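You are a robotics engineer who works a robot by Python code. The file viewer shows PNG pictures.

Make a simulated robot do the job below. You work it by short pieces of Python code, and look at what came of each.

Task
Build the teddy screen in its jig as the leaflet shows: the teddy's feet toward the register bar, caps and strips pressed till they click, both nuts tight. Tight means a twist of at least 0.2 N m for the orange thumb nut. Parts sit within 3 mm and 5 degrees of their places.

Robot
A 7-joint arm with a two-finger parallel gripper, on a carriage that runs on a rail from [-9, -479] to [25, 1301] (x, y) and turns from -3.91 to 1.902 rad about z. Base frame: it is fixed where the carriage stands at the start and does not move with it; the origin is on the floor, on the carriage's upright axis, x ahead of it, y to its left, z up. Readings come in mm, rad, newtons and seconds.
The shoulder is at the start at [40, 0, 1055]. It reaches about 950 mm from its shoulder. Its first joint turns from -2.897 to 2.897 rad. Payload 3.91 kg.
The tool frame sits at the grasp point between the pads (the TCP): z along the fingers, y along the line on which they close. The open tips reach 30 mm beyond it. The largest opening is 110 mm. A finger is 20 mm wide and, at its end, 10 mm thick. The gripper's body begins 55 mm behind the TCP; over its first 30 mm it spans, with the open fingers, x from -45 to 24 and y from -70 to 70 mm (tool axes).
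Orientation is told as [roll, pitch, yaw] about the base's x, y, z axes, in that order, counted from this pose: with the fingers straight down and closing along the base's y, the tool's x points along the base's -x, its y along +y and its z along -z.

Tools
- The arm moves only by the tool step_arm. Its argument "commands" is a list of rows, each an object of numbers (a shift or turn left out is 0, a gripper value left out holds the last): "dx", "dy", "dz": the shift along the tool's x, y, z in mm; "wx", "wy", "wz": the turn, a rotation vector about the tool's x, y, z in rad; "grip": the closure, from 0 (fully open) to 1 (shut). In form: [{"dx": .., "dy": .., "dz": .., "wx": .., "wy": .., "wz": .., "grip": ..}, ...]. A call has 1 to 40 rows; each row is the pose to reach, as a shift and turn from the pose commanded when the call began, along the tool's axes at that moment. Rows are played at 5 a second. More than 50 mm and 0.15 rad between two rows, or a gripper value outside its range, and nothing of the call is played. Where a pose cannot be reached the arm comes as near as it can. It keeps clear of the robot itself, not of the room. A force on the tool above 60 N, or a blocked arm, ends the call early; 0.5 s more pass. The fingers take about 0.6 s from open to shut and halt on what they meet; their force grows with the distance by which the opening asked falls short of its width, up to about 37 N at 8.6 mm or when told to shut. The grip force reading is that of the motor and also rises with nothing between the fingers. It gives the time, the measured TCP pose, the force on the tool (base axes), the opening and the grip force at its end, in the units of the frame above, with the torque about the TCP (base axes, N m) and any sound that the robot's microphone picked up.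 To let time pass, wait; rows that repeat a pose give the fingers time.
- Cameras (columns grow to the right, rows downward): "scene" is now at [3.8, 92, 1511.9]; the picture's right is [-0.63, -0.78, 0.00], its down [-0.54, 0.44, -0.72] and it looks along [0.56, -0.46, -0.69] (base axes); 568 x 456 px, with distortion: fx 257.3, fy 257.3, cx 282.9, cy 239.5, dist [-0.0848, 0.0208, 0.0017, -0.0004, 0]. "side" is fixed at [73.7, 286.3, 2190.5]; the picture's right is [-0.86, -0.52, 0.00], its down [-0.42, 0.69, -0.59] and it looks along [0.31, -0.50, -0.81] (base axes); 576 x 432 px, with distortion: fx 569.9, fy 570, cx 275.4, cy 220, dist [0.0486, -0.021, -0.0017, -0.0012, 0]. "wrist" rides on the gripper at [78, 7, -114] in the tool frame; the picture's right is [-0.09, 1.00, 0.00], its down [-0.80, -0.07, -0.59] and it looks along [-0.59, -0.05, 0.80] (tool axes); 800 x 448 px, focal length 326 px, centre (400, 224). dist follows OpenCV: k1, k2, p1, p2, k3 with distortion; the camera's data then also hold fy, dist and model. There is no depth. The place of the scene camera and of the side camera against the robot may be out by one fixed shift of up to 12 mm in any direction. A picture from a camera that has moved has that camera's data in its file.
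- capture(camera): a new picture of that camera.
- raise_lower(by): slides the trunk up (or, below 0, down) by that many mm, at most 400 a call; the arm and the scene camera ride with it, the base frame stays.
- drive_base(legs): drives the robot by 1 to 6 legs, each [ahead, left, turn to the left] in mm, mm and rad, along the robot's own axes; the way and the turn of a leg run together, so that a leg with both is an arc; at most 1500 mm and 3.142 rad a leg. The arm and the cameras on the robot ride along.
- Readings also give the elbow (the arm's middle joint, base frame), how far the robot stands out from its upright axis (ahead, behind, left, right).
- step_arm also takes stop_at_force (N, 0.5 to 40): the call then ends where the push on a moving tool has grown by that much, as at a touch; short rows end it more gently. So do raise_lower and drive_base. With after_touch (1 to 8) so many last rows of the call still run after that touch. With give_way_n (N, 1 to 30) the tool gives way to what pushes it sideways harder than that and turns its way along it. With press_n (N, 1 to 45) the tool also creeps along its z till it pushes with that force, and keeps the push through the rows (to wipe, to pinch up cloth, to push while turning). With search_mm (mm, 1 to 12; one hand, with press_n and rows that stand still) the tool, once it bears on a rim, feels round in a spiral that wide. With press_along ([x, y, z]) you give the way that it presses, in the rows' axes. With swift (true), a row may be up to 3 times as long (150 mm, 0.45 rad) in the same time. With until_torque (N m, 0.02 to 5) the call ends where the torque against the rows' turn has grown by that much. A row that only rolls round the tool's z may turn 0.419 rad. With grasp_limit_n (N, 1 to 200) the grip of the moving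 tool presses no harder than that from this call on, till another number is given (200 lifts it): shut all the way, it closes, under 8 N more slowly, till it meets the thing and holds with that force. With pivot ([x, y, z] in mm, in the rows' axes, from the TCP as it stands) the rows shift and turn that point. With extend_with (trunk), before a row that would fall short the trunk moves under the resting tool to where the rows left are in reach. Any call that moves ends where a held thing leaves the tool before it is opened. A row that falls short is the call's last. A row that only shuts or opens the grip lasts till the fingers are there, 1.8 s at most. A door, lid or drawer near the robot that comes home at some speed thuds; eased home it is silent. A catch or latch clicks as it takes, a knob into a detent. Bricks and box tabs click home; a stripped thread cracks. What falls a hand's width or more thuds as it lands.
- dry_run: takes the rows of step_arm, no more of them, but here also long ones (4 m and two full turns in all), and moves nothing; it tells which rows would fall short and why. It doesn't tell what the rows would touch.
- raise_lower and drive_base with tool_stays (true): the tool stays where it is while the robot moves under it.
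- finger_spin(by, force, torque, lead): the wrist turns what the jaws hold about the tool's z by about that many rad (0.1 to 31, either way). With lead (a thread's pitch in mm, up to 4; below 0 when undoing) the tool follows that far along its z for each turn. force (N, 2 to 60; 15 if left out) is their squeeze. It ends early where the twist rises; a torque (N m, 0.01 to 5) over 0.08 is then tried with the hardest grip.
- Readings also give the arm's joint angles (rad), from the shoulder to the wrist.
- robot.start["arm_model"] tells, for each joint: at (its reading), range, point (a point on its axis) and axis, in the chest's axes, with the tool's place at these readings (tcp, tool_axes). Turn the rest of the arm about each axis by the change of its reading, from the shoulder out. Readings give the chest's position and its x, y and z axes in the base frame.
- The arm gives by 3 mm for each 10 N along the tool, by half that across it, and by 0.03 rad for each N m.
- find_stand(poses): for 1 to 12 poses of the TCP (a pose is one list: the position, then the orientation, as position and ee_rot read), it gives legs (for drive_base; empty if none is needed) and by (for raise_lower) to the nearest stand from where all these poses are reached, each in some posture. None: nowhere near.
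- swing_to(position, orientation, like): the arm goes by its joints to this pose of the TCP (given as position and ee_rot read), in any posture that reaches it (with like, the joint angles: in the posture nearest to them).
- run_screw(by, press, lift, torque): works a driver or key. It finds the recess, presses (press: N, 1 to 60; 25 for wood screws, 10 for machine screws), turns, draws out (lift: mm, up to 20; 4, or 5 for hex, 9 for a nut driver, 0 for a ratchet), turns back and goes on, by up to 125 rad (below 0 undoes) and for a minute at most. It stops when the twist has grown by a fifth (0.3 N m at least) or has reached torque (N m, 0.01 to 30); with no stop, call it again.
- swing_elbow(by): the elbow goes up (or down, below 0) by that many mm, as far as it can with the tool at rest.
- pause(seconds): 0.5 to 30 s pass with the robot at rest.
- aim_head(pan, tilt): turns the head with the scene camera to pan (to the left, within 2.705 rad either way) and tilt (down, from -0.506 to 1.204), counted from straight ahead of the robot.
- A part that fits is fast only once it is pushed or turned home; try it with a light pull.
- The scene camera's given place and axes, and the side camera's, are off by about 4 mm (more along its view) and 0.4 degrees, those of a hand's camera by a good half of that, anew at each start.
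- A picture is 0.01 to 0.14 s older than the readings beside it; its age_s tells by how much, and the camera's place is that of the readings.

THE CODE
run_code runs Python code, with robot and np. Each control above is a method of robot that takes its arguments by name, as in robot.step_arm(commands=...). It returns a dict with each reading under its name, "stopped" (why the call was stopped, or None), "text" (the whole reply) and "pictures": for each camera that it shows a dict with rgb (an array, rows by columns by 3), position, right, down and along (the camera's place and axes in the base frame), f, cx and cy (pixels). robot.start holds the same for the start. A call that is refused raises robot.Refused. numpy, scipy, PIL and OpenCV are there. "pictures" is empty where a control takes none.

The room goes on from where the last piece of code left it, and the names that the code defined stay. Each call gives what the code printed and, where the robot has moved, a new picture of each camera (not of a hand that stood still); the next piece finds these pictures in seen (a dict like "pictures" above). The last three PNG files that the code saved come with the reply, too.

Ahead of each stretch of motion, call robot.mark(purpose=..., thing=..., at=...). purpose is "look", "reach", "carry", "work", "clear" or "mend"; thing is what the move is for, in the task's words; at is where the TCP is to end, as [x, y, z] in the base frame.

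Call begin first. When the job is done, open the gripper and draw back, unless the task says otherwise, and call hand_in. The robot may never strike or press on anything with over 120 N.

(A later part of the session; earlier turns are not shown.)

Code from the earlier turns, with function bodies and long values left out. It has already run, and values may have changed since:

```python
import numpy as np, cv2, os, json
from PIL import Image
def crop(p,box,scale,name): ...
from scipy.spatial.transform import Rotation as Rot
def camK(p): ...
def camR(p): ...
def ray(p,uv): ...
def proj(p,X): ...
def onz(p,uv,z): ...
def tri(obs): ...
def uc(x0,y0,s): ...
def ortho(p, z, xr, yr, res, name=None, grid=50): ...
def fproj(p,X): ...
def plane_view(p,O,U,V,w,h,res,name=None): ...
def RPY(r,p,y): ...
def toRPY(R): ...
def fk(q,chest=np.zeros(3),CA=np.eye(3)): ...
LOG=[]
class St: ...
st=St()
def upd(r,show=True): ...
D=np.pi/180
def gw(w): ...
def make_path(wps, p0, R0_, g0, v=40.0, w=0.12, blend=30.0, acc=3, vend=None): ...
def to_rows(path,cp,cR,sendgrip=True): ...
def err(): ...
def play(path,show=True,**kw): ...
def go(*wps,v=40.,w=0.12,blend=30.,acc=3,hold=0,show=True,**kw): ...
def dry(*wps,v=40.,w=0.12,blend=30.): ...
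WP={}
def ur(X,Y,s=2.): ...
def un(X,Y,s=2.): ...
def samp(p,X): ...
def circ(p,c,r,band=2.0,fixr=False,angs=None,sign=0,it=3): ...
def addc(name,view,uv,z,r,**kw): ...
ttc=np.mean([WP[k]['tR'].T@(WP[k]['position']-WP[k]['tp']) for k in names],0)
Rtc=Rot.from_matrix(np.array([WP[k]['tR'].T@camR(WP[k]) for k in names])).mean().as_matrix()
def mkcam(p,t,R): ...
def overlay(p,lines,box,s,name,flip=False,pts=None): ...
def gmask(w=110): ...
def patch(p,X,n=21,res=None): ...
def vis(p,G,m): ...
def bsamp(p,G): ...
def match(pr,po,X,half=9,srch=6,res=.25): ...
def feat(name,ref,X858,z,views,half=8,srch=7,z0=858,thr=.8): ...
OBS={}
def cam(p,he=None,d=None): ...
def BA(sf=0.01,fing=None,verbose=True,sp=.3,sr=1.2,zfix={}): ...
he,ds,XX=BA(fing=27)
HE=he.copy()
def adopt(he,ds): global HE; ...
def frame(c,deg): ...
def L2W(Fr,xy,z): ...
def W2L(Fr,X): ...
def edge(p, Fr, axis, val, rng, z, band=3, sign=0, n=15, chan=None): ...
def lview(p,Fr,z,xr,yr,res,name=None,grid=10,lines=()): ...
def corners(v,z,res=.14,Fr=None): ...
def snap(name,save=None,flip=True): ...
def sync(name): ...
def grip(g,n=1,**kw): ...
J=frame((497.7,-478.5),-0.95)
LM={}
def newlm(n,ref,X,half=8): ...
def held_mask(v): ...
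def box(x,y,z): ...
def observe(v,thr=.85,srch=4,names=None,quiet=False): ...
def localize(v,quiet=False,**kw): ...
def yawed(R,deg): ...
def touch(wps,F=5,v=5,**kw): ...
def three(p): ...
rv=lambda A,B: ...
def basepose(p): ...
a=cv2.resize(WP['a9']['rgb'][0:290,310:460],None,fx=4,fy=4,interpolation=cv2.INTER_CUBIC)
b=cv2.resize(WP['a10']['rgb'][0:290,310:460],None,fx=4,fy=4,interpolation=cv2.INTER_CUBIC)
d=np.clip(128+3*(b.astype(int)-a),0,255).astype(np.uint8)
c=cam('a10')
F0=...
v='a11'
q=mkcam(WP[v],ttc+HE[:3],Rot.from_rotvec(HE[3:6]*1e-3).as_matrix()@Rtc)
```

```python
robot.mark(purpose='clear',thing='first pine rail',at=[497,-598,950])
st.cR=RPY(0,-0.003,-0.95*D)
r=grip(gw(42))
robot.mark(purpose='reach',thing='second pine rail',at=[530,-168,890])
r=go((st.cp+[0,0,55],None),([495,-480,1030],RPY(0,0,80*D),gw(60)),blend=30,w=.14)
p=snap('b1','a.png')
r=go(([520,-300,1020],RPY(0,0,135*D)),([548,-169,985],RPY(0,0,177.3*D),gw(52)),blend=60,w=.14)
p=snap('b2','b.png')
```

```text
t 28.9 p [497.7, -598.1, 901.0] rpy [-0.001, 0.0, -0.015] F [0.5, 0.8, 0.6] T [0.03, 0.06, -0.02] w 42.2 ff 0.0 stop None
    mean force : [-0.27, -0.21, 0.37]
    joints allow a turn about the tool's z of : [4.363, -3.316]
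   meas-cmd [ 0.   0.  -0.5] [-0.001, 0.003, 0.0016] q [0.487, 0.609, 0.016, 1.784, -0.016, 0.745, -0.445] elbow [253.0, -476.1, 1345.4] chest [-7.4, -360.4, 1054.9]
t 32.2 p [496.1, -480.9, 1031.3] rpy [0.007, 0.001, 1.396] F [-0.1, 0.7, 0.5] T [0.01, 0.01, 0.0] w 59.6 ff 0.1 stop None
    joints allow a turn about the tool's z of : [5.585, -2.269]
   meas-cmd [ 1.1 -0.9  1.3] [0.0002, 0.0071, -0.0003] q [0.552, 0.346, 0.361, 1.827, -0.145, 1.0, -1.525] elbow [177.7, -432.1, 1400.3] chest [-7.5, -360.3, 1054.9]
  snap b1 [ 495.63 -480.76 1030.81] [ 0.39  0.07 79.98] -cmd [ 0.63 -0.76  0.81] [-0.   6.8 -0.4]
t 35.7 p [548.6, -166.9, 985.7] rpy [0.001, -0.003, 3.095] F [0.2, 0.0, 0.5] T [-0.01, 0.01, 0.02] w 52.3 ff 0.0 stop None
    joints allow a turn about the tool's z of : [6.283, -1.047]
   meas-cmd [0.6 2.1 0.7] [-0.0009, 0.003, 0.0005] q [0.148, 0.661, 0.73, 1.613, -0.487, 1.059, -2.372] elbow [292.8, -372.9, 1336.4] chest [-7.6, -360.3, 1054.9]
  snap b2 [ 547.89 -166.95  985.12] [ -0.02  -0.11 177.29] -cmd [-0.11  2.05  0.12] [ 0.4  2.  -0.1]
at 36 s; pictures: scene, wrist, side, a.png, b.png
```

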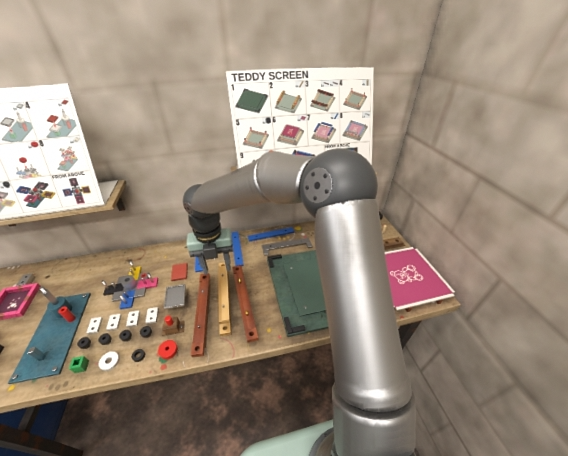

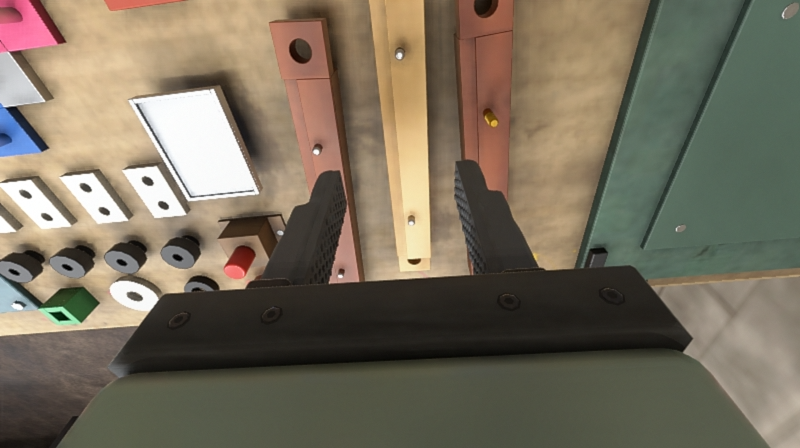

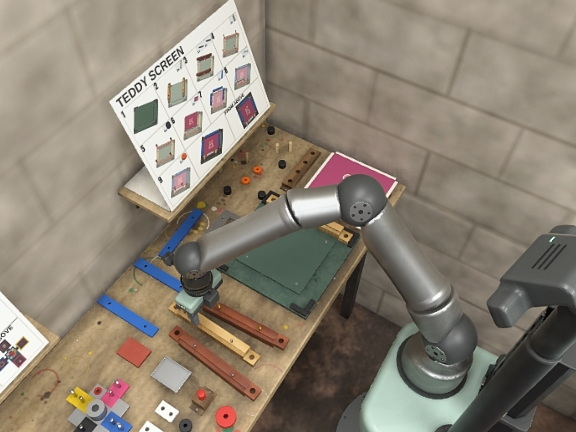

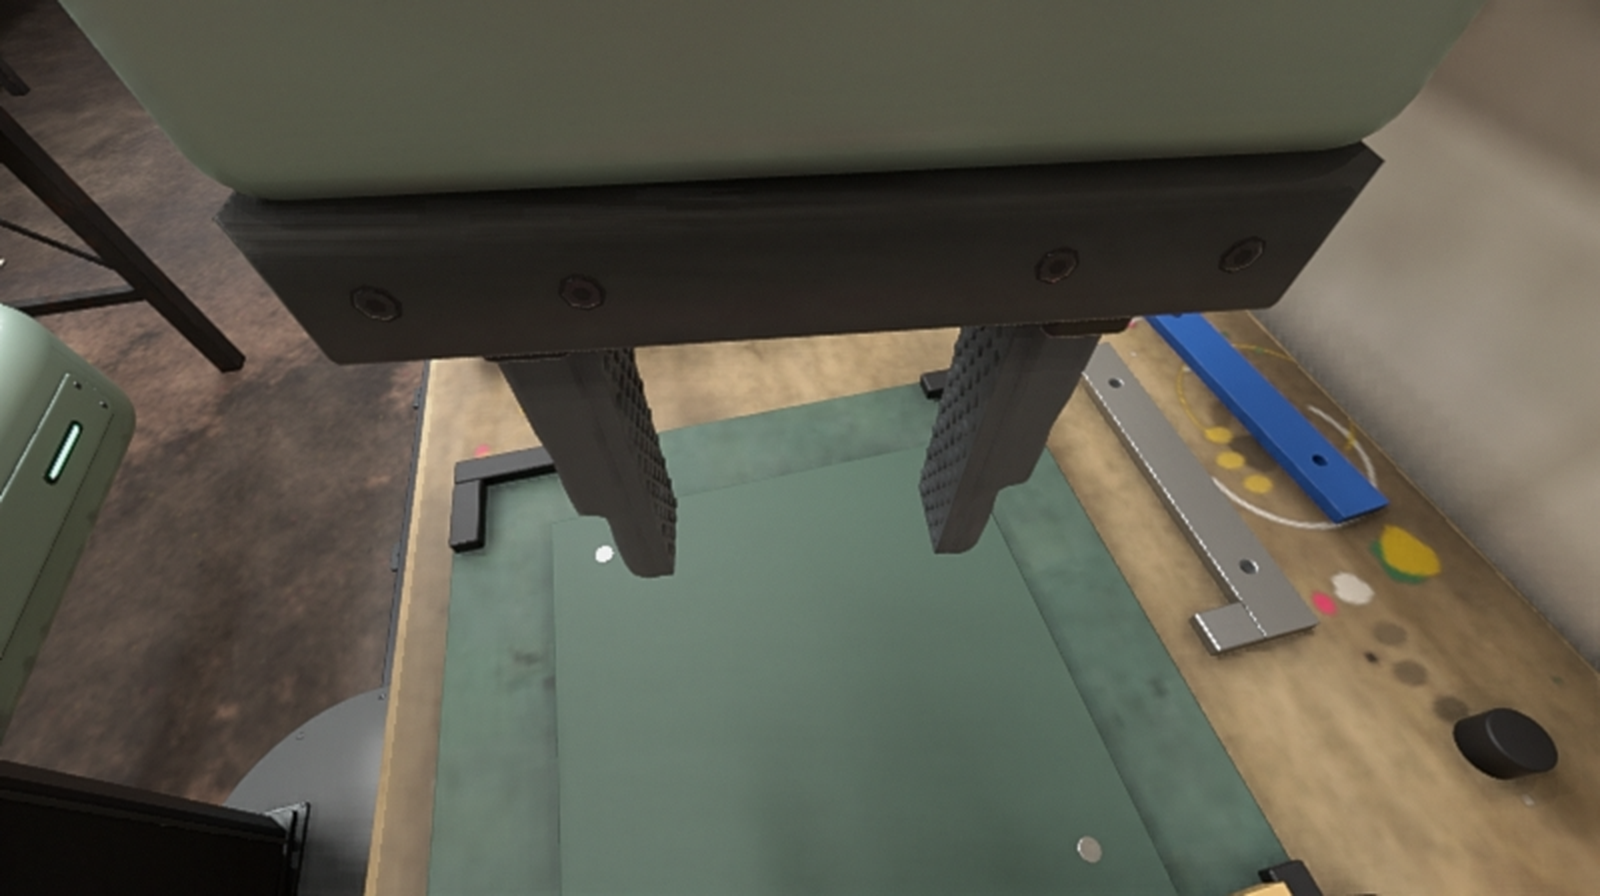

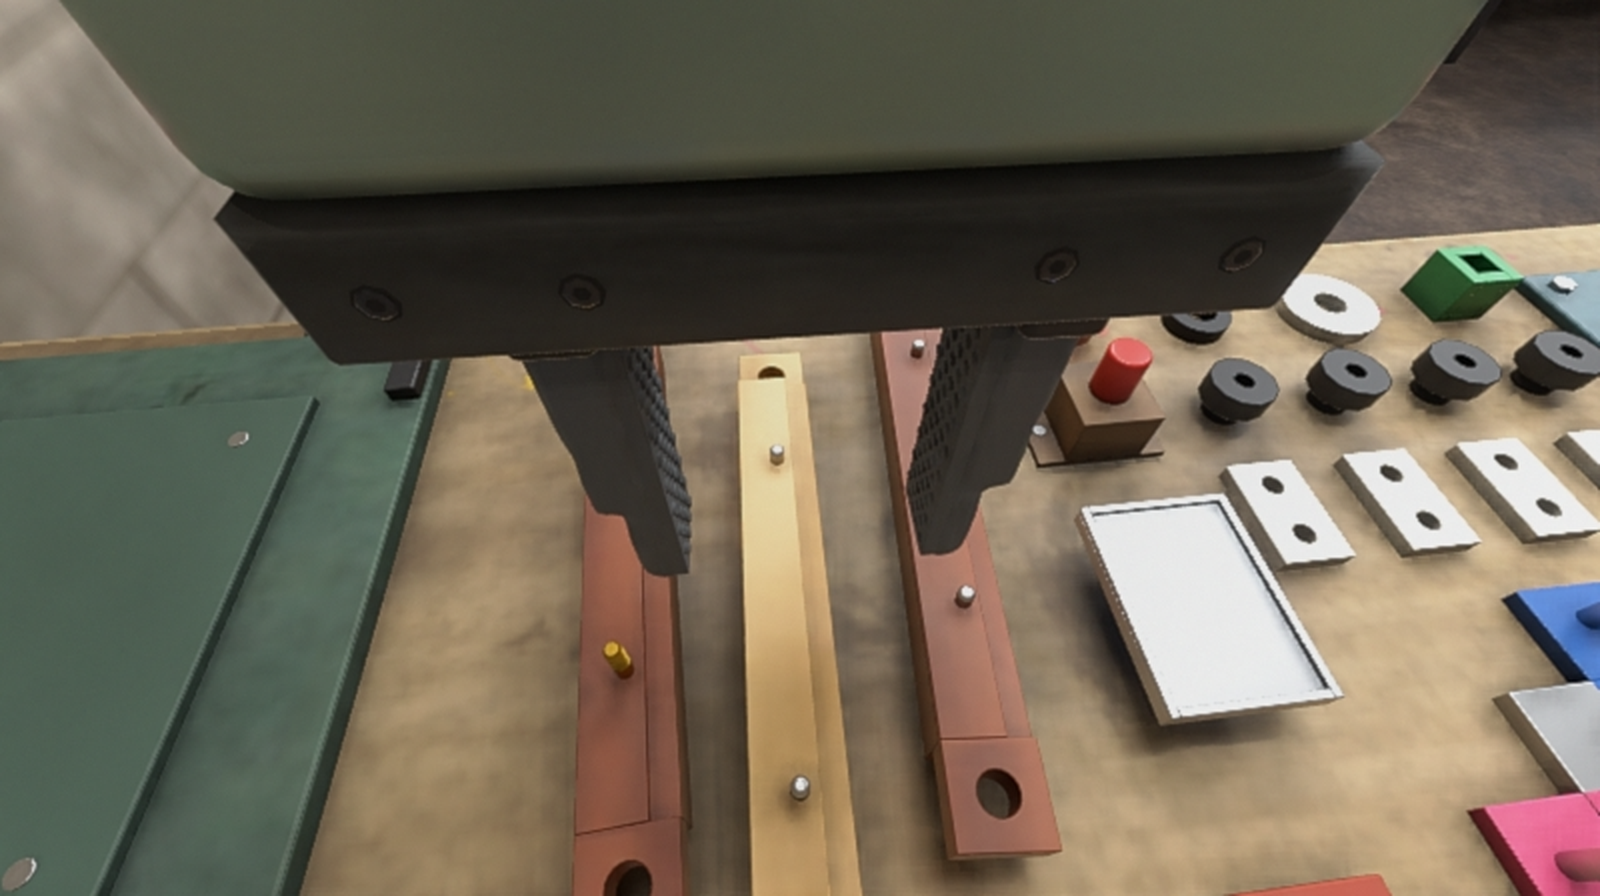

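```python
def screw(c,X):
    X=np.array(X,float)
    for it in range(3):
        G=patch(c,X,81,.2); I=bsamp(c,G); rr=np.hypot(G[...,0]-X[0],G[...,1]-X[1])
        f=(I[...,0]+8)/(I[...,1]+8); bg=np.median(f[(rr>6.5)&(rr<8)]); 
        a=np.clip((f-bg)/(0.99-bg),0,1); a=np.clip((a-.25)/.5,0,1)*(rr<7.5)
        if a.sum()<100: return None
        X[:2]=(a[...,None]*G[...,:2]).sum((0,1))/a.sum()
    return X,np.sqrt(a.sum()*.04/np.pi)
SCR={'s1':(-80,80),'s2':(-80,-80),'s3':(80,80),'s4':(80,-80)}
def obs_screws(v):
    c=cam(v); m=held_mask(v); out=[]
    for n in SCR:
        X=XX[n]; OBS[n].pop(v,None)
        if np.linalg.norm(X-c['position'])>700 or not vis(c,patch(c,X,5,2.2),m): continue
        s=screw(c,X)
        if s is not None and 3.2<s[1]<5.2: OBS[n][v]=fproj(c,s[0])[0]; out.append((n,(s[0]-X)[:2].round(1).tolist(),round(float(s[1]),1)))
    return out
for n in SCR: LM.pop(n,None)
HE=np.array([-0.5,0.6,2,0,-2,0,0.])
for v in('a10','a11'): WP[v]['occ']=WP['a8']['occ']
VS=['l1','a1','a2','a3','a4','a5','a6','a7','a8','a9','a10','a11','b1','b2']
for n in SCR: XX[n]=XX[n]+[2.5,0,0] ; XX[n][2]=870.5
for v in VS: print(v,obs_screws(v))
def hole(n,v,X,r=6.5,**kw):
    c=cam(v); Y,rr,e=circ(c,X,r,sign=1,**kw); OBS.setdefault(n,{})[v]=fproj(c,Y)[0]; XX.setdefault(n,Y); print(n,v,Y,round(rr,2),round(e,2))
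for v,uv in [('a1',ur(328,434)),('a6',ur(187,525)),('a7',ur(82,462)),('b2',ur(998,792))]: hole('rBf',v,onz(cam(v),uv,882.5)[0])
for v,uv in [('a7',ur(573,402)),('l1',un(1428,277))]: hole('rAf',v,onz(cam(v),uv,882.5)[0])
for v in ('a9','a10','a11','b1','b2'): observe(v,srch=6)
for n,uv in [('yel',ur(1408,553)),('wht',ur(1351,588)),('pk2',ur(1325,604))]:
    newlm(n,'b1',onz(cam('b1'),uv,854.5)[0],half=14 if n=='yel' else 10)
observe('l1',srch=7,names=['yel','wht','pk2'],thr=.8)
_=BA(fing=27,sp=.33,sr=.9,sf=10,verbose=False)
he,ds,X_=BA(fing=27,sp=.33,sr=.9)
```

```text
l1 [('s1', [1.3, 1.9], 4.6), ('s2', [0.7, 1.3], 4.6), ('s3', [3.4, 1.6], 4.7), ('s4', [1.9, 0.6], 4.4)]
a1 [('s1', [0.4, 0.9], 4.5), ('s2', [0.1, 0.8], 4.7), ('s3', [1.7, 0.7], 4.5)]
a2 [('s1', [0.3, 1.1], 4.5), ('s2', [-0.3, 1.3], 4.5), ('s3', [1.4, 0.6], 4.6)]
a3 [('s1', [0.3, -0.1], 4.3), ('s4', [0.8, -2.3], 4.7)]
a4 [('s1', [1.1, -0.4], 4.3), ('s4', [1.9, -2.3], 4.7)]
a5 [('s1', [0.6, -0.1], 4.3), ('s4', [0.9, -1.7], 4.6)]
a6 [('s3', [1.7, -0.3], 4.4)]
a7 [('s3', [1.6, -0.4], 4.4)]
a8 [('s3', [2.2, 0.4], 4.5)]
a9 [('s3', [2.5, 0.4], 4.5)]
a10 [('s3', [3.1, 1.1], 4.5)]
a11 [('s3', [2.1, 0.1], 4.5)]
b1 [('s4', [-0.4, 0.6], 4.4)]
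b2 [('s1', [-3.4, -0.6], 4.7)]
rBf a1 [ 602.11 -114.63  882.5 ] 6.14 0.2
rBf a6 [ 602.06 -115.88  882.5 ] 6.39 0.05
rBf a7 [ 601.94 -115.67  882.5 ] 6.4 0.1
rBf b2 [ 599.68 -115.5   882.5 ] 6.62 0.04
rAf a7 [ 610.83 -222.96  882.5 ] 6.41 0.05
rAf l1 [ 613.21 -220.41  882.5 ] 5.99 0.15
a9 [('nose', [0.1, -0.5]), ('ear1', [-0.1, -0.8]), ('ear2', [0.2, -0.7])]
a10 [('nose', [0.5, -0.5]), ('ear1', [0.5, -0.7]), ('ear2', [0.7, -0.7])]
a11 [('nose', [0.1, -0.5]), ('ear1', [-0.0, -0.8]), ('ear2', [0.4, -0.8])]
b1 [('smudge', [0.0, 0.1])]
b2 [('smudge', [-3.2, 1.0])]
l1 []
he [ 0.81  0.66  2.04  0.78 -2.01 -0.94  0.05] +- [0.36 0.25 1.47 0.75 1.01 0.69 1.48] cost 23.1 n 73
he [ 0.81  0.66  2.06  0.78 -2.01 -0.94  0.  ] +- [0.33 0.25 1.37 0.73 1.   0.68 0.01] cost 23.1 n 73
a1 [ 0.08 -0.25 -0.03 -0.35 -0.04 -1.18] rms 0.11
a10 [-0.29 -0.27 -0.1  -0.34  0.2  -0.03] rms 0.04
a11 [ 0.01  0.11  0.26  0.17 -0.12 -0.03] rms 0.04
a2 [ 0.11 -0.6   0.11 -0.61 -0.28  0.09] rms 0.08
a3 [ 0.08  0.07 -0.2   0.56  0.19  0.33] rms 0.07
a4 [-0.57  0.1  -0.17  0.14  0.   -0.8 ] rms 0.05
a5 [-0.12  0.07  0.02 -0.21 -0.16 -0.32] rms 0.04
a6 [ 0.02  0.11  0.13  0.23 -0.03 -0.09] rms 0.03
a7 [ 0.25  0.04 -0.03  0.12 -0.04 -0.08] rms 0.04
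a8 [ 0.29  0.17 -0.12  0.18 -0.13  0.02] rms 0.02
a9 [ 0.03 -0.04  0.16 -0.2   0.07  0.53] rms 0.03
b1 [-0.32  0.17  0.23  0.24  0.5   0.08] rms 0.12
b2 [ 0.18  0.04 -0.1   0.26 -0.35  1.33] rms 0.35
d1 [ 0.11 -0.04  0.06  0.1  -0.39 -0.33] rms 0.1
l1 [ 0.07 -0.05 -0.18 -0.45  0.21 -0.16] rms 0.08
s0 [-0.07  0.21 -0.04  0.38  0.23  0.53] rms 0.07
s1 [ 422.19 -397.3   870.94] ['l1', 'a1', 'a2', 'a3', 'a4', 'a5', 'b2']
s2 [ 419.04 -557.16  870.84] ['l1', 'a1', 'a2']
s3 [ 582.08 -400.21  870.82] ['l1', 'a1', 'a2', 'a6', 'a7', 'a8', 'a9', 'a10', 'a11']
pl1 [ 398.45 -373.53  868.29] ['a1', 'a2']
pAn [ 375.58 -285.67  867.39] ['a1', 's0', 'd1', 'a2']
rAn [ 369.94 -230.76  881.95] ['a1', 's0', 'd1', 'a2']
pBn [ 412.39 -162.76  867.15] ['a1', 'd1', 'a2']
pink [ 359.28 -304.65  853.29] ['a1', 's0', 'd1']
smudge [ 385.45 -434.53  864.71] ['a1', 's0', 'a2', 'b1', 'b2']
nose [ 450.73 -739.5   878.5 ] ['a1', 'l1', 'a8', 'a9', 'a10', 'a11']
ear1 [ 465.64 -713.35  878.53] ['a1', 'l1', 'a8', 'a9', 'a10', 'a11']
ear2 [ 428.26 -720.78  878.54] ['a1', 'l1', 'a8', 'a9', 'a10', 'a11']
foot1 [ 472.24 -788.24  878.62] ['a1', 'l1']
flower [ 425.46 -751.68  878.5 ] ['a1', 'l1']
s4 [ 579.   -560.26  871.39] ['l1', 'a3', 'a4', 'a5', 'b1']
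rBf [ 601.   -115.19  881.99] ['a1', 'a6', 'a7', 'b2']
rAf [ 609.75 -222.88  882.42] ['a7', 'l1']
at 36 s; pictures: none, as the robot has not moved
```

```python
adopt(he,ds); XX.update(X_)
J=frame((500.58,-478.73),-1.09)
ZB=853.3; ZT=881.8
def fitrail(v,Fr,rng,ztop=ZT,flip=1,quiet=False):
    # rebate on local +y (flip=1); returns refined frame (lateral and angle)
    c=cam(v)
    for _ in range(2):
        e1=edge(c,Fr,1,-15*flip,rng,ztop,band=2.5); e2=edge(c,Fr,1,15*flip,rng,ztop-3,band=2.5)
        off=(e1[0]+e2[0])/2; sl=(e1[1]+e2[1])/2; xm=np.mean(rng)
        Fr=frame(L2W(Fr,(0,off-np.tan(sl*D)*xm),0),ang(Fr)+sl)
    if not quiet: print(v,'rail',Fr[0],round(ang(Fr),2),[float(x) for x in e1+e2])
    return Fr
def ang(Fr): return float(np.arctan2(Fr[1][1,0],Fr[1][0,0])/D)
RB=frame((532.25,-168.6),-2.8)
f=fitrail('b2',RB,(-70,90)); print(W2L(f,XX['pBn']))
Image.fromarray(np.hstack([lview(v,f,z,(-145,145),(-30,30),.25) for v,z in (('b2',ZT),('b2',867.3),('a6',ZT),('a6',867.3),('a2',867.3))])).save('a.png')
for v in ('a6',): 
    print(edge(cam(v),f,0,135,(-12,12),867.3,band=3))
print(edge(cam('a2'),f,0,-135,(-12,12),867.3,band=3),edge(cam('b2'),f,0,-135,(-12,12),867.3,band=3))
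Image.fromarray(corners('a1',875.3)).save('b.png')
```

```text
b2 rail [ 532.19 -169.78] -3.16 [-14.95, -0.02, 0.06, 14.94, 0.04, 0.09]
[-120.01    0.4 ]
(np.float64(134.84), np.float64(1.08), 0.02)
(np.float64(-134.78), np.float64(0.07), 0.08) (np.float64(-134.72), np.float64(0.91), 0.13)
at 36 s; pictures: a.png, b.png
```

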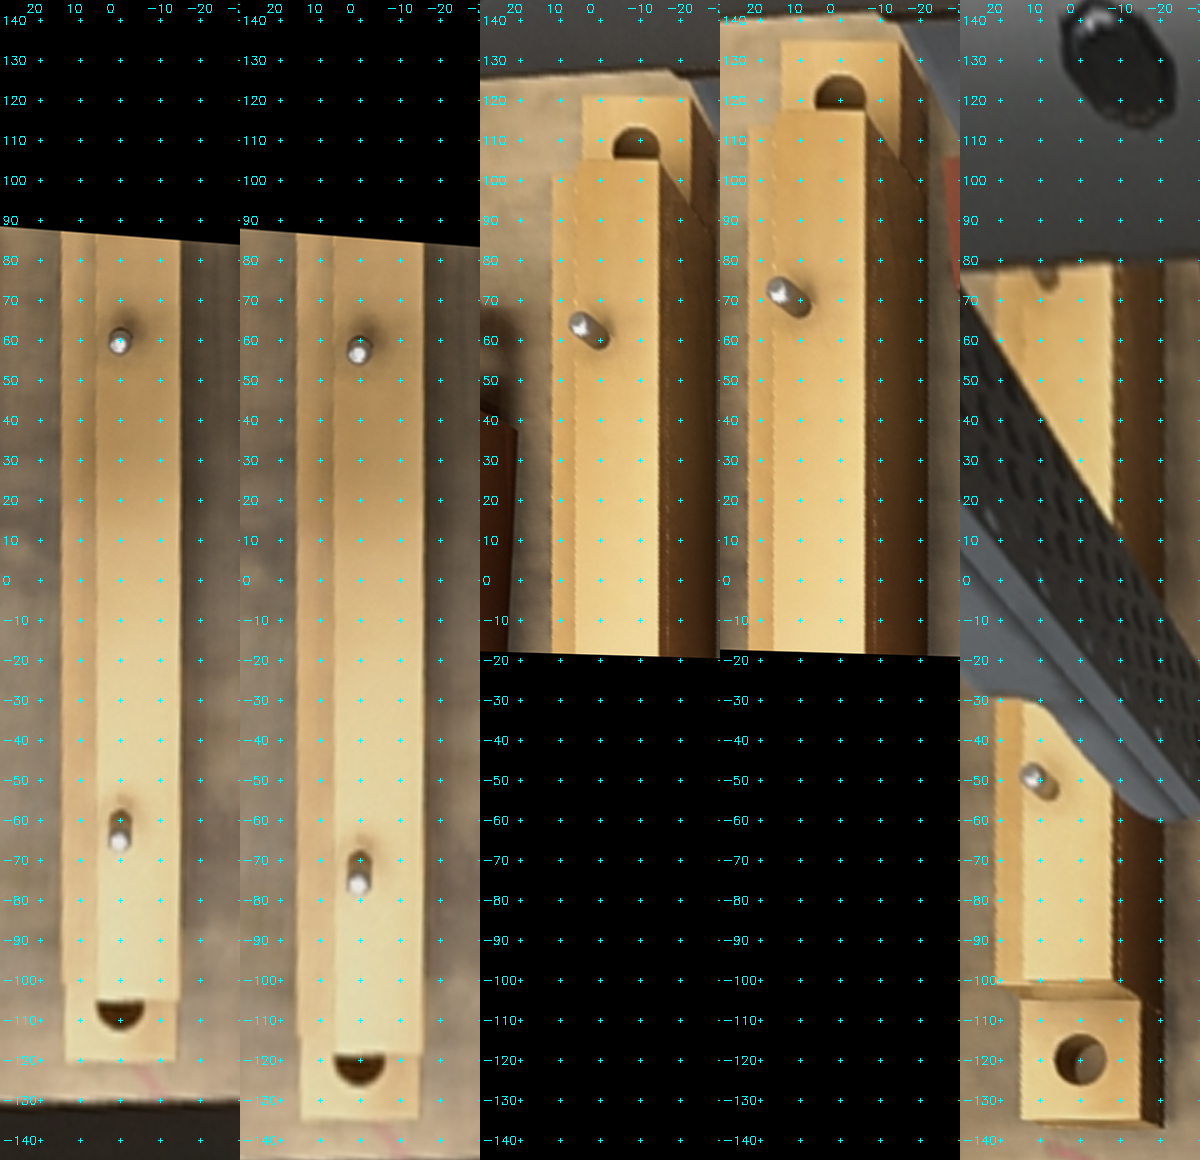

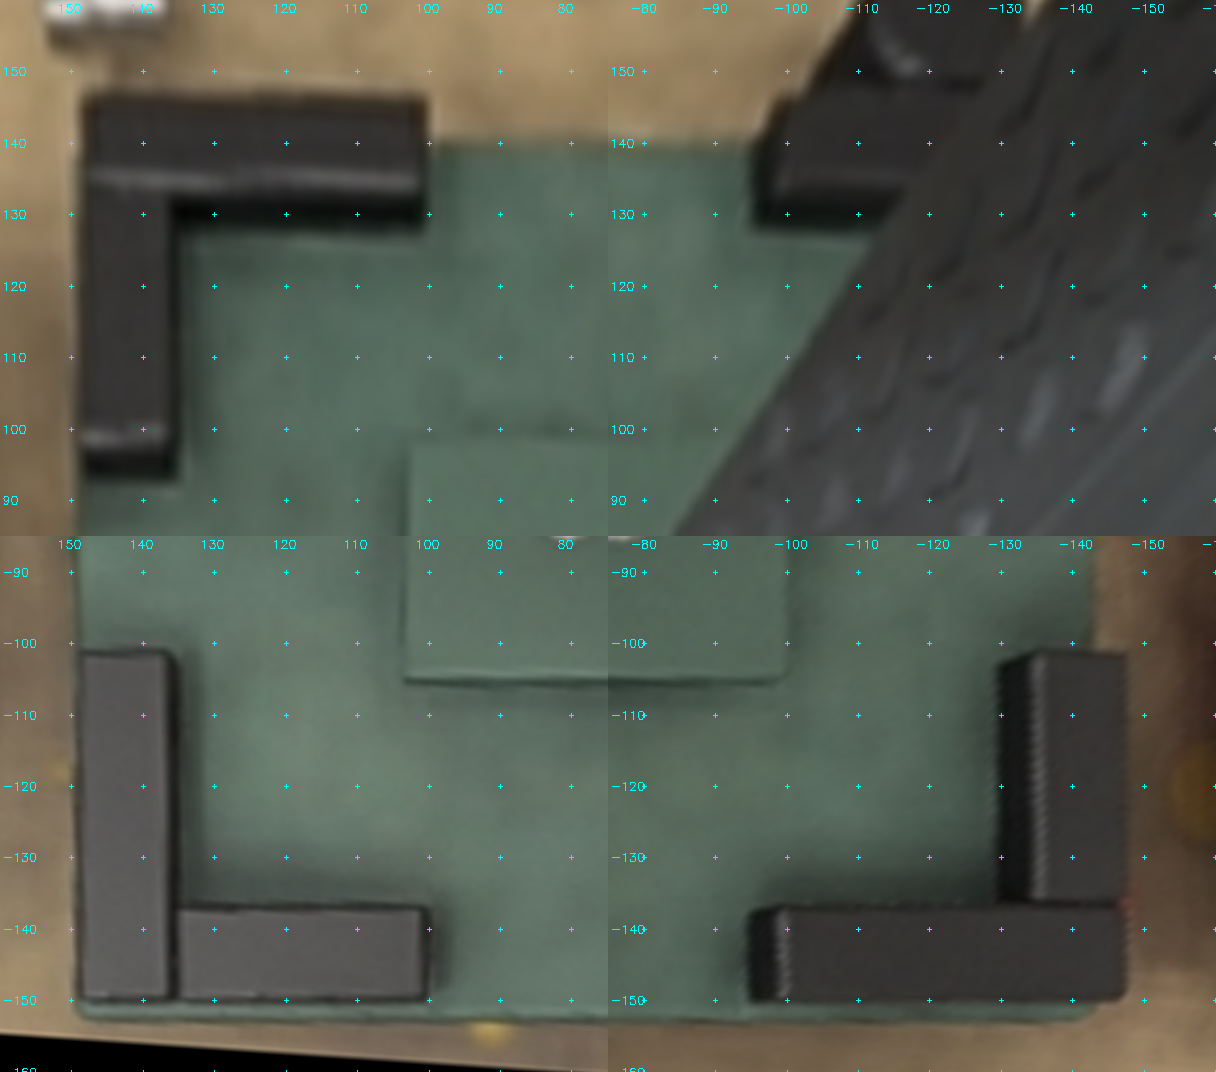

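```python
def adjust(c,tp,tR=None,gain=1.):
    # commanded pose that takes the true pose c (a cam dict) to tp,tR
    cp=st.cp+gain*(np.array(tp,float)-c['t'])
    cR=st.cR if tR is None else tR@c['R'].T@st.cR
    return cp,cR
def look(name,save=None,occ=None,**kw):
    p=snap(name,save)
    if occ is not None: p['occ']=occ
    o=obs_screws(name)
    return localize(name,quiet=True,**kw)
RB=f; Rg=RPY(0,0,(180+ang(RB))*D)
cp,cR=adjust(cam('b2'),L2W(RB,(0,0),925),Rg)
r=go((cp+[0,0,25],cR,gw(43)),(cp,cR),v=30,blend=15)
c=look('b3','a.png')
f=fitrail('b3',RB,(-70,60))
print(circ(c,L2W(f,(60,0),ZT+1),2.8,band=1.2),L2W(f,(60,0),ZT))
if np.linalg.norm(f[0]-RB[0])<1.5:
    cp,cR=adjust(c,L2W(f,(0,0),890),RPY(0,0,(180+ang(f))*D))
    r=go((cp,cR),v=20)
    if abs(r['ft_force'][2])<4:
        r=grip(1.0); c=look('b4','b.png',occ=WP['a8']['occ']); print(W2L(f,c['t']))
```

```text
t 37.1 p [530.5, -171.4, 926.1] rpy [0.001, -0.002, 3.087] F [0.0, 0.4, 0.0] T [-0.02, 0.01, 0.01] w 42.5 ff 0.0 stop None
    joints allow a turn about the tool's z of : [6.283, -1.047]
   meas-cmd [-1.63  0.47  1.12] [-0.0002, 0.0037, 0.0018] q [0.138, 0.702, 0.684, 1.733, -0.541, 0.908, -2.309] elbow [301.0, -372.3, 1326.5] chest [-7.5, -360.3, 1054.9]
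  snap b3 [ 530.11 -172.53  925.1 ] [  0.    -0.15 176.8 ] -cmd [-2.01 -0.66  0.12] [0.7 4.3 0.6]
  loc b3 1 [ 530.26 -172.6   925.04] [ -0.    -0.15 176.82] d [ 0.14 -0.07 -0.06  0.09 -0.12  0.33] -cmd [-1.87 -0.73  0.06]
b3 rail [ 532.21 -169.46] -3.2 [-14.82, -0.04, 0.05, 14.83, 0.03, 0.06]
(array([ 592.64, -172.67,  882.8 ]), np.float64(2.921065875531259), np.float64(0.17783959469379274)) [ 592.12 -172.81  881.8 ]
t 38.4 p [532.8, -169.7, 889.1] rpy [0.001, -0.004, 3.087] F [-0.3, 0.0, 0.0] T [-0.04, -0.04, 0.01] w 42.5 ff 0.1 stop None
    joints allow a turn about the tool's z of : [6.283, -1.047]
   meas-cmd [-1.28 -0.97 -0.84] [0.0, 0.0082, 0.0023] q [0.105, 0.761, 0.648, 1.735, -0.583, 0.85, -2.278] elbow [316.6, -365.8, 1306.0] chest [-7.4, -360.4, 1054.9]
t 39.2 p [532.3, -169.3, 889.0] rpy [0.0, 0.007, 3.085] F [0.2, 0.2, -0.5] T [0.02, 0.01, -0.01] w 29.2 ff 36.8 stop None
    mean force : [-0.18, -0.05, 0.36]
    joints allow a turn about the tool's z of : [6.283, -1.047]
   meas-cmd [-1.78 -0.57 -0.94] [0.0004, -0.0028, 0.0003] q [0.101, 0.756, 0.642, 1.742, -0.59, 0.84, -2.269] elbow [318.0, -364.0, 1311.4] chest [-7.5, -360.4, 1054.9]
  snap b4 [ 531.98 -169.69  889.59] [  0.05   0.38 176.77] -cmd [-2.1  -0.97 -0.35] [-0.4 -2.4  0.5]
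  loc b4 0 [ 531.98 -169.69  889.59] [  0.05   0.38 176.77] d None -cmd [-2.1  -0.97 -0.35]
[-0.21 -0.25]
at 39 s; pictures: scene, wrist, side, a.png, b.png
```

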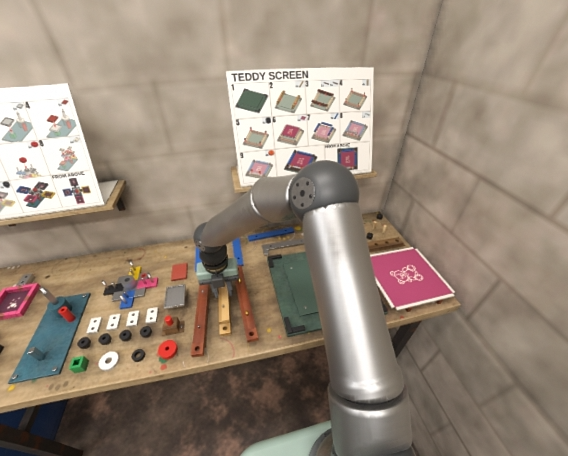

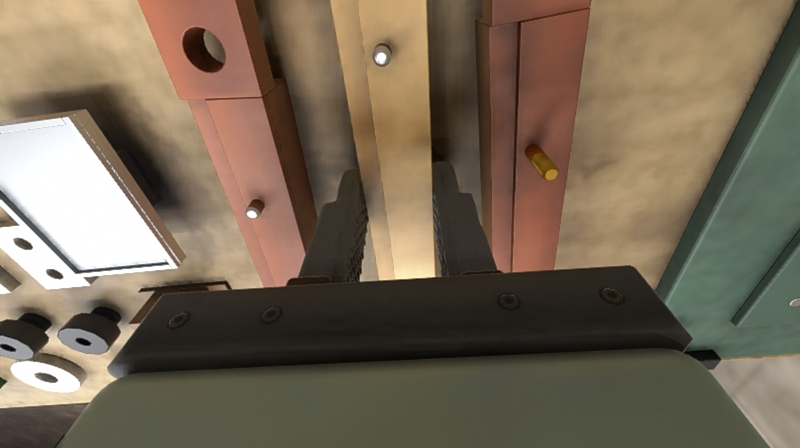

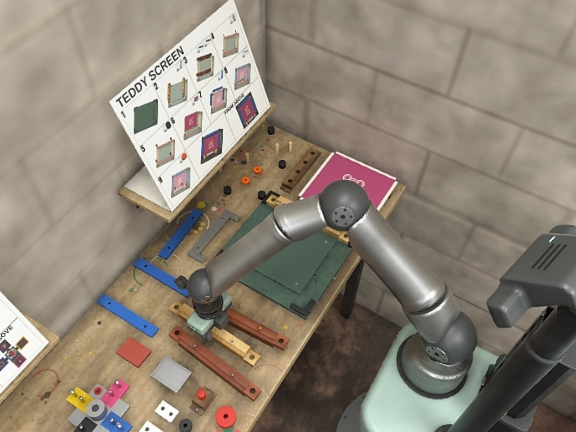

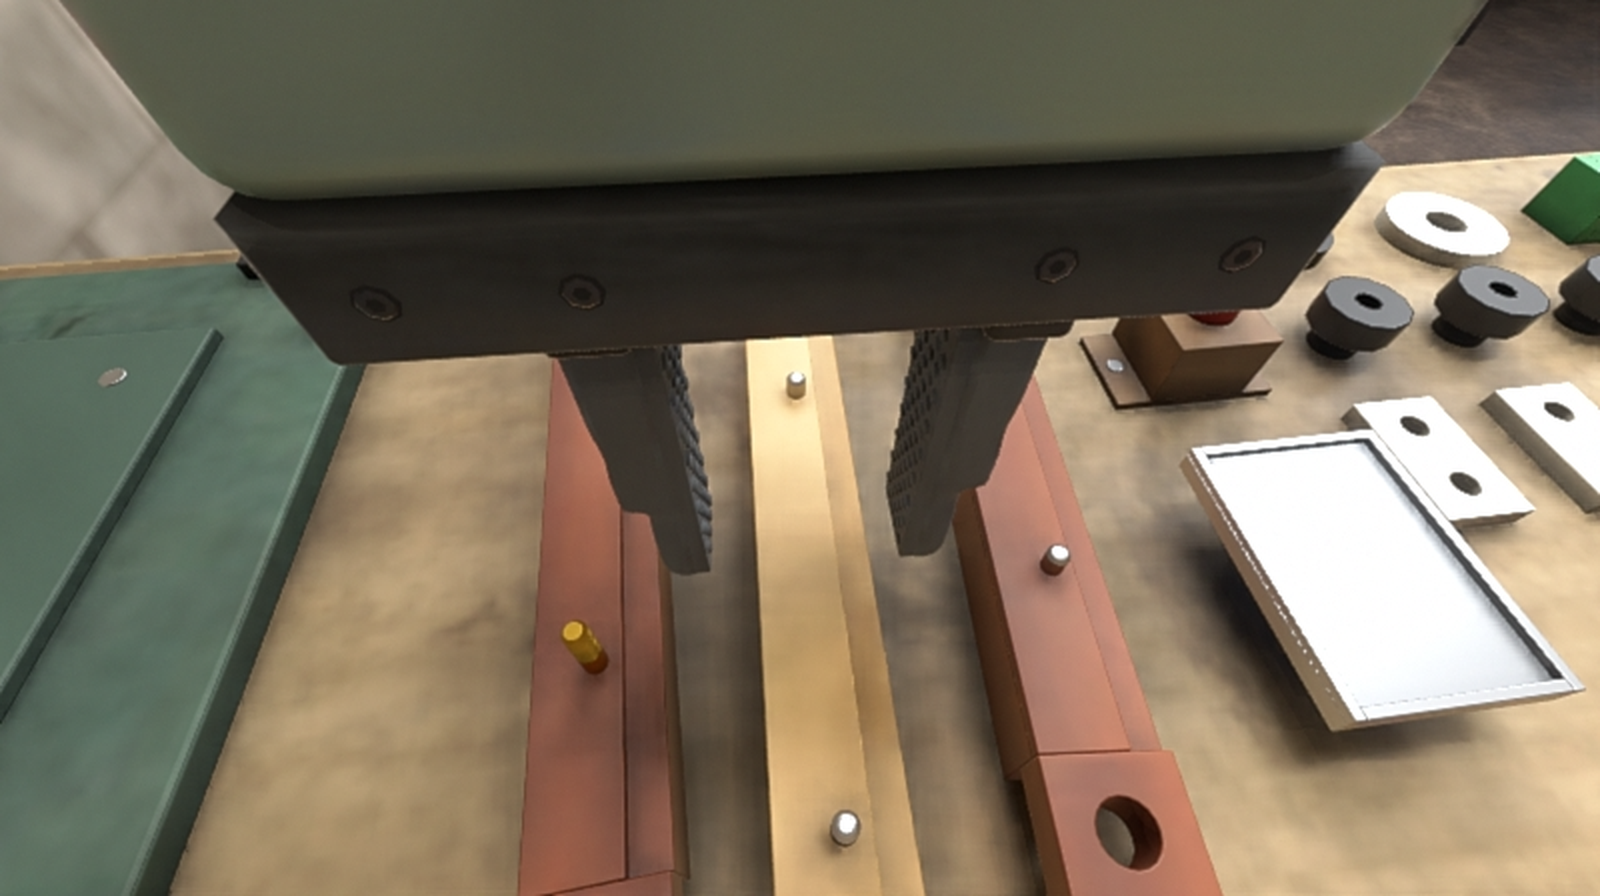

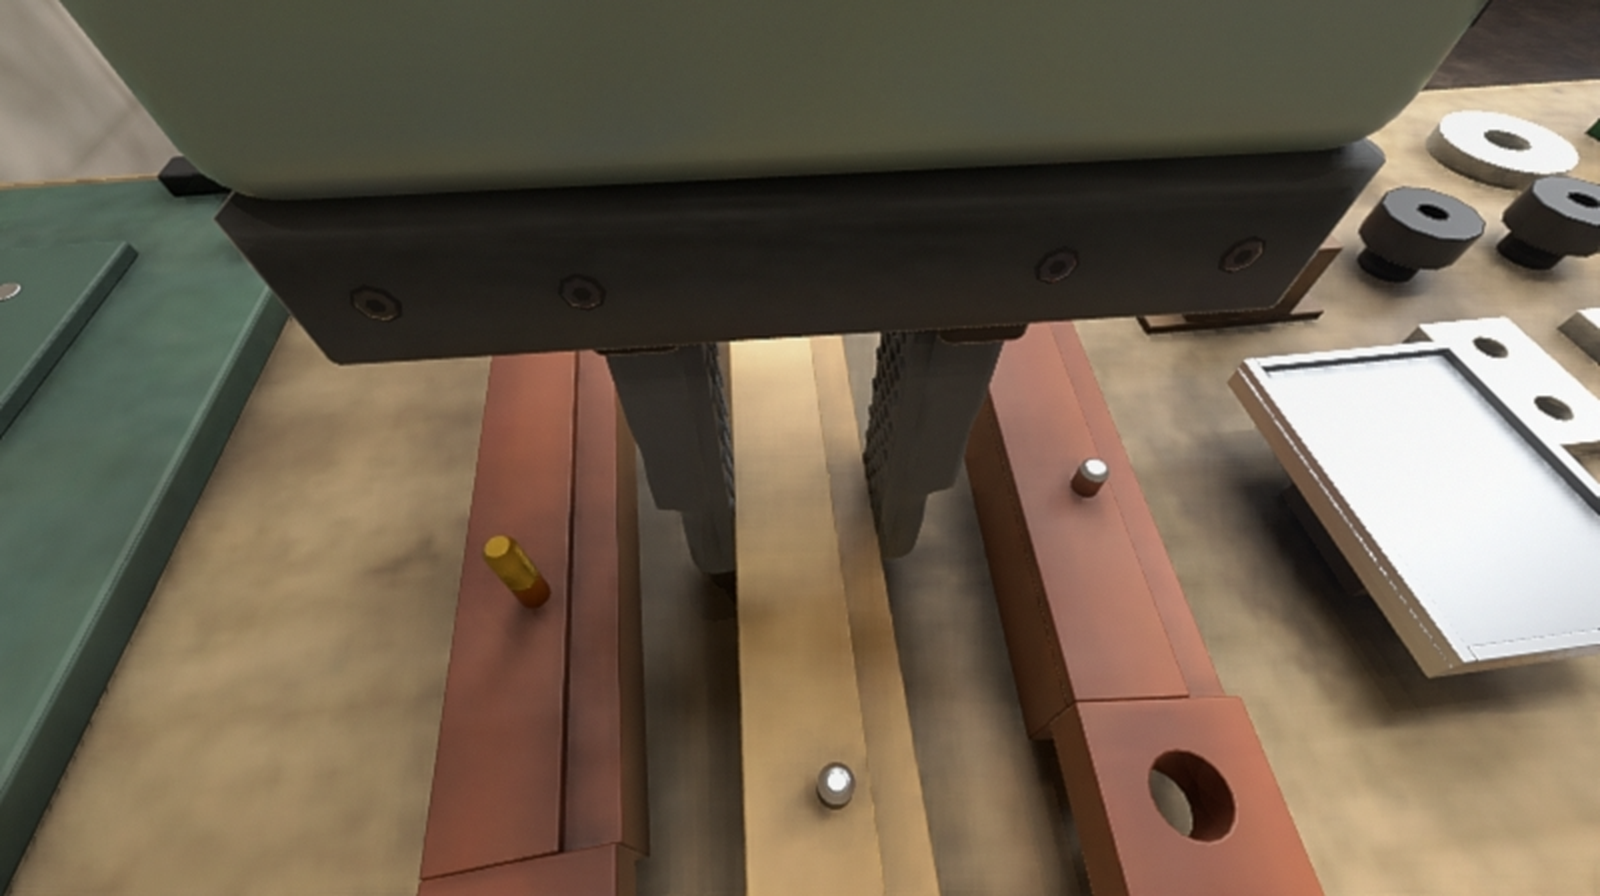

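```python
def toolcam(v): return mkcam(WP[v],ttc+HE[:3],Rot.from_rotvec(HE[3:6]*1e-3).as_matrix()@Rtc)
def inhand(v,zt,flip):
    q=toolcam(v)
    e=[edge(q,F0,1,-15*flip,(22,68),zt,band=2),edge(q,F0,1,15*flip,(22,68),zt+3,band=2)]
    s=circ(q,(60,0,zt-1.5),2.8,band=1.3)
    print(v,'in hand: stud',s[0],round(s[1],2),'y@45',round((e[0][0]+e[1][0])/2,2),'slope',round((e[0][1]+e[1][1])/2,2),'width',round(abs(e[0][0]-e[1][0]),2))
inhand('a7',8,1);inhand('a11',8,1);inhand('b4',8,-1)
tgt=L2W(J,(0,120),901.5); Rj=RPY(0,0,-1.09*D)
robot.mark(purpose='carry',thing='second pine rail',at=tgt.round(1).tolist())
r=go((st.cp+[0,0,85],None),([515,-290,985],RPY(0,0,85*D)),(tgt+[0,0,65],Rj),(tgt+[0,0,30],Rj),blend=30,w=.14)
c=look('b5','a.png',occ=WP['a8']['occ']); print(W2L(J,c['t'])); inhand('b5',8,-1)
```

```text
a7 in hand: stud [58.98 -0.4   6.5 ] 2.53 y@45 -0.07 slope -0.06 width 29.96
a11 in hand: stud [59.53  0.79  6.5 ] 1.85 y@45 -0.03 slope -0.02 width 30.2
b4 in hand: stud [60.28 -0.59  6.5 ] 2.67 y@45 0.01 slope 0.02 width 29.76
t 45.3 p [502.8, -358.0, 932.5] rpy [0.003, 0.0, -0.016] F [0.3, -0.8, -1.1] T [-0.01, -0.01, 0.01] w 29.2 ff 37.2 stop None
    joints allow a turn about the tool's z of : [3.84, -4.014]
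   meas-cmd [-0.06  0.75  1.  ] [0.003, -0.0001, 0.003] q [0.028, 0.454, 0.033, 1.955, -0.017, 0.733, 0.031] elbow [232.9, -361.8, 1380.3] chest [-7.4, -360.3, 1054.9]
  snap b5 [ 502.05 -358.64  932.69] [ 0.18  0.02 -0.91] -cmd [-0.81  0.11  1.19] [3.2 0.4 3.2]
  loc b5 1 [ 502.03 -358.53  932.54] [ 0.2   0.03 -0.9 ] d [-0.02  0.11 -0.15  0.3   0.1   0.04] -cmd [-0.83  0.22  1.04]
[ -0.83 120.2 ]
b5 in hand: stud [59.63 -0.11  6.5 ] 1.8 y@45 0.05 slope 0.04 width 29.83
at 45 s; pictures: scene, wrist, side, a.png
```

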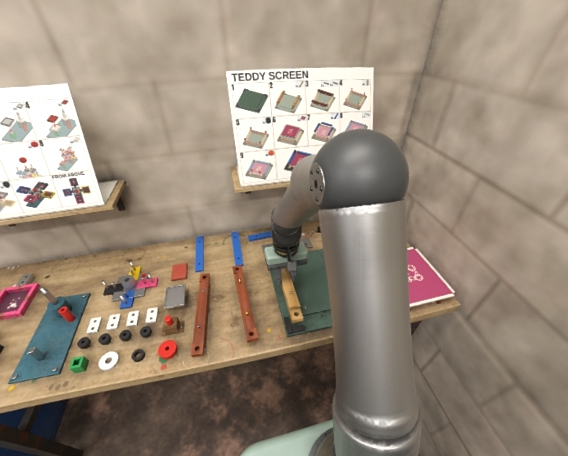

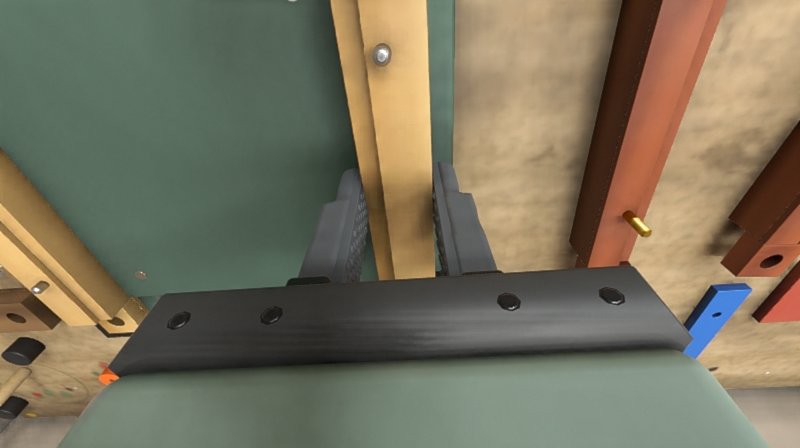

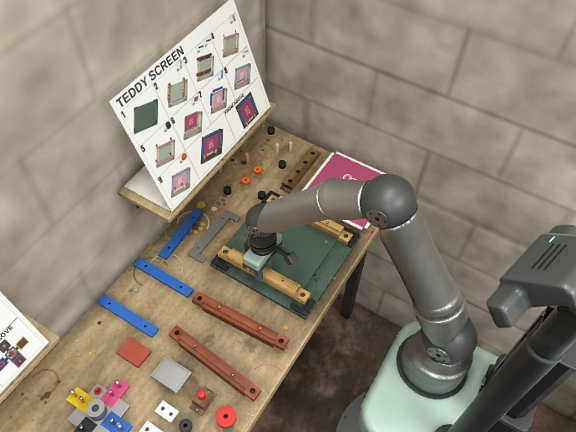

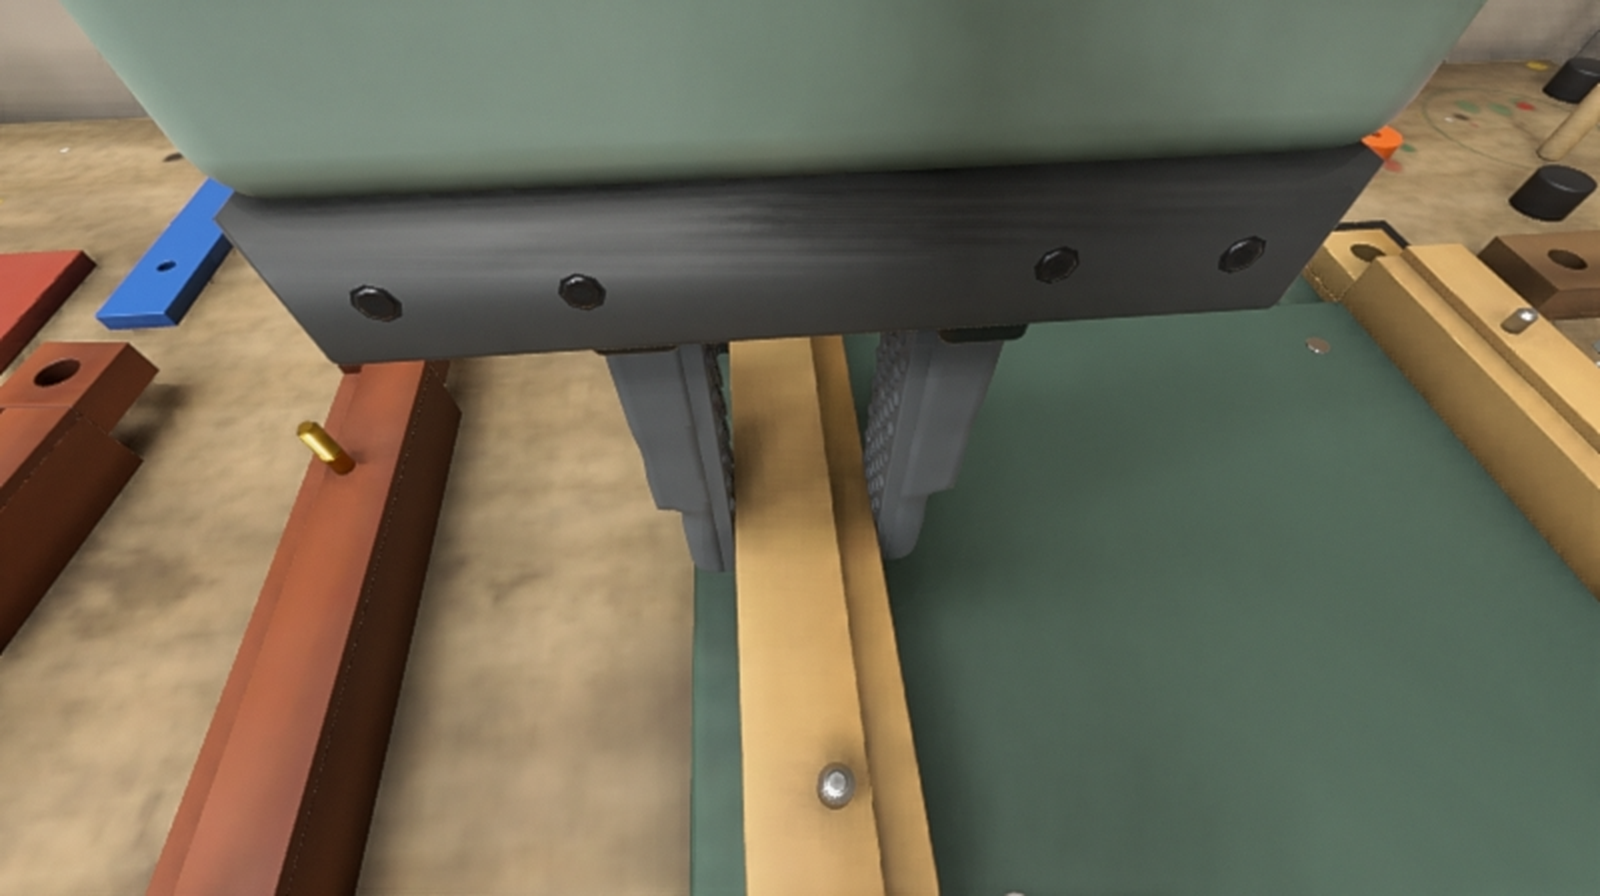

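```python
Rj=RPY(0,-0.004,-1.09*D)
cp,cR=adjust(c,L2W(J,(0.45,120),913),Rj)
r=go((cp,cR),v=12)
c=look('b6',occ=WP['a8']['occ']); e=W2L(J,c['t'])-[0.45,120]; ey=toRPY(c['R'])[2]/D+1.09; print('err',e,ey, edge(c,J,1,151.7,(-65,0),865.3,band=2))
if np.abs(e).max()<0.9 and abs(ey)<.3:
    d=-np.r_[J[1]@e,0]*0.6
    r=touch([(st.cp+d+[0,0,-2],None),(st.cp+d+[0,0,-17],None)],F=6,v=4)
    c=look('b7',occ=WP['a8']['occ']); print(W2L(J,c['t'])); inhand('b7',8,-1)
```

```text
t 46.4 p [503.0, -358.2, 912.7] rpy [0.0, -0.007, -0.021] F [0.0, -0.2, -1.1] T [0.02, -0.01, 0.02] w 29.2 ff 36.8 stop None
    joints allow a turn about the tool's z of : [3.84, -4.014]
   meas-cmd [-1.14  0.78  0.74] [0.0034, -0.0025, 0.0013] q [0.021, 0.489, 0.028, 1.97, -0.021, 0.675, 0.042] elbow [248.0, -362.9, 1373.3] chest [-7.4, -360.4, 1054.9]
  snap b6 [ 502.82 -358.24  912.03] [ 0.   -0.39 -1.23] -cmd [-1.32  0.74  0.08] [ 3.5 -2.4  0.8]
  loc b6 1 [ 502.24 -358.51  911.89] [ 0.01 -0.38 -1.29] d [-0.58 -0.27 -0.14  0.14  0.25 -1.07] -cmd [-1.9   0.46 -0.06]
err [-1.08  0.23] -0.203917706061288 (np.float64(151.84), np.float64(0.08), 0.07)
at 46 s; pictures: scene, wrist, side
```

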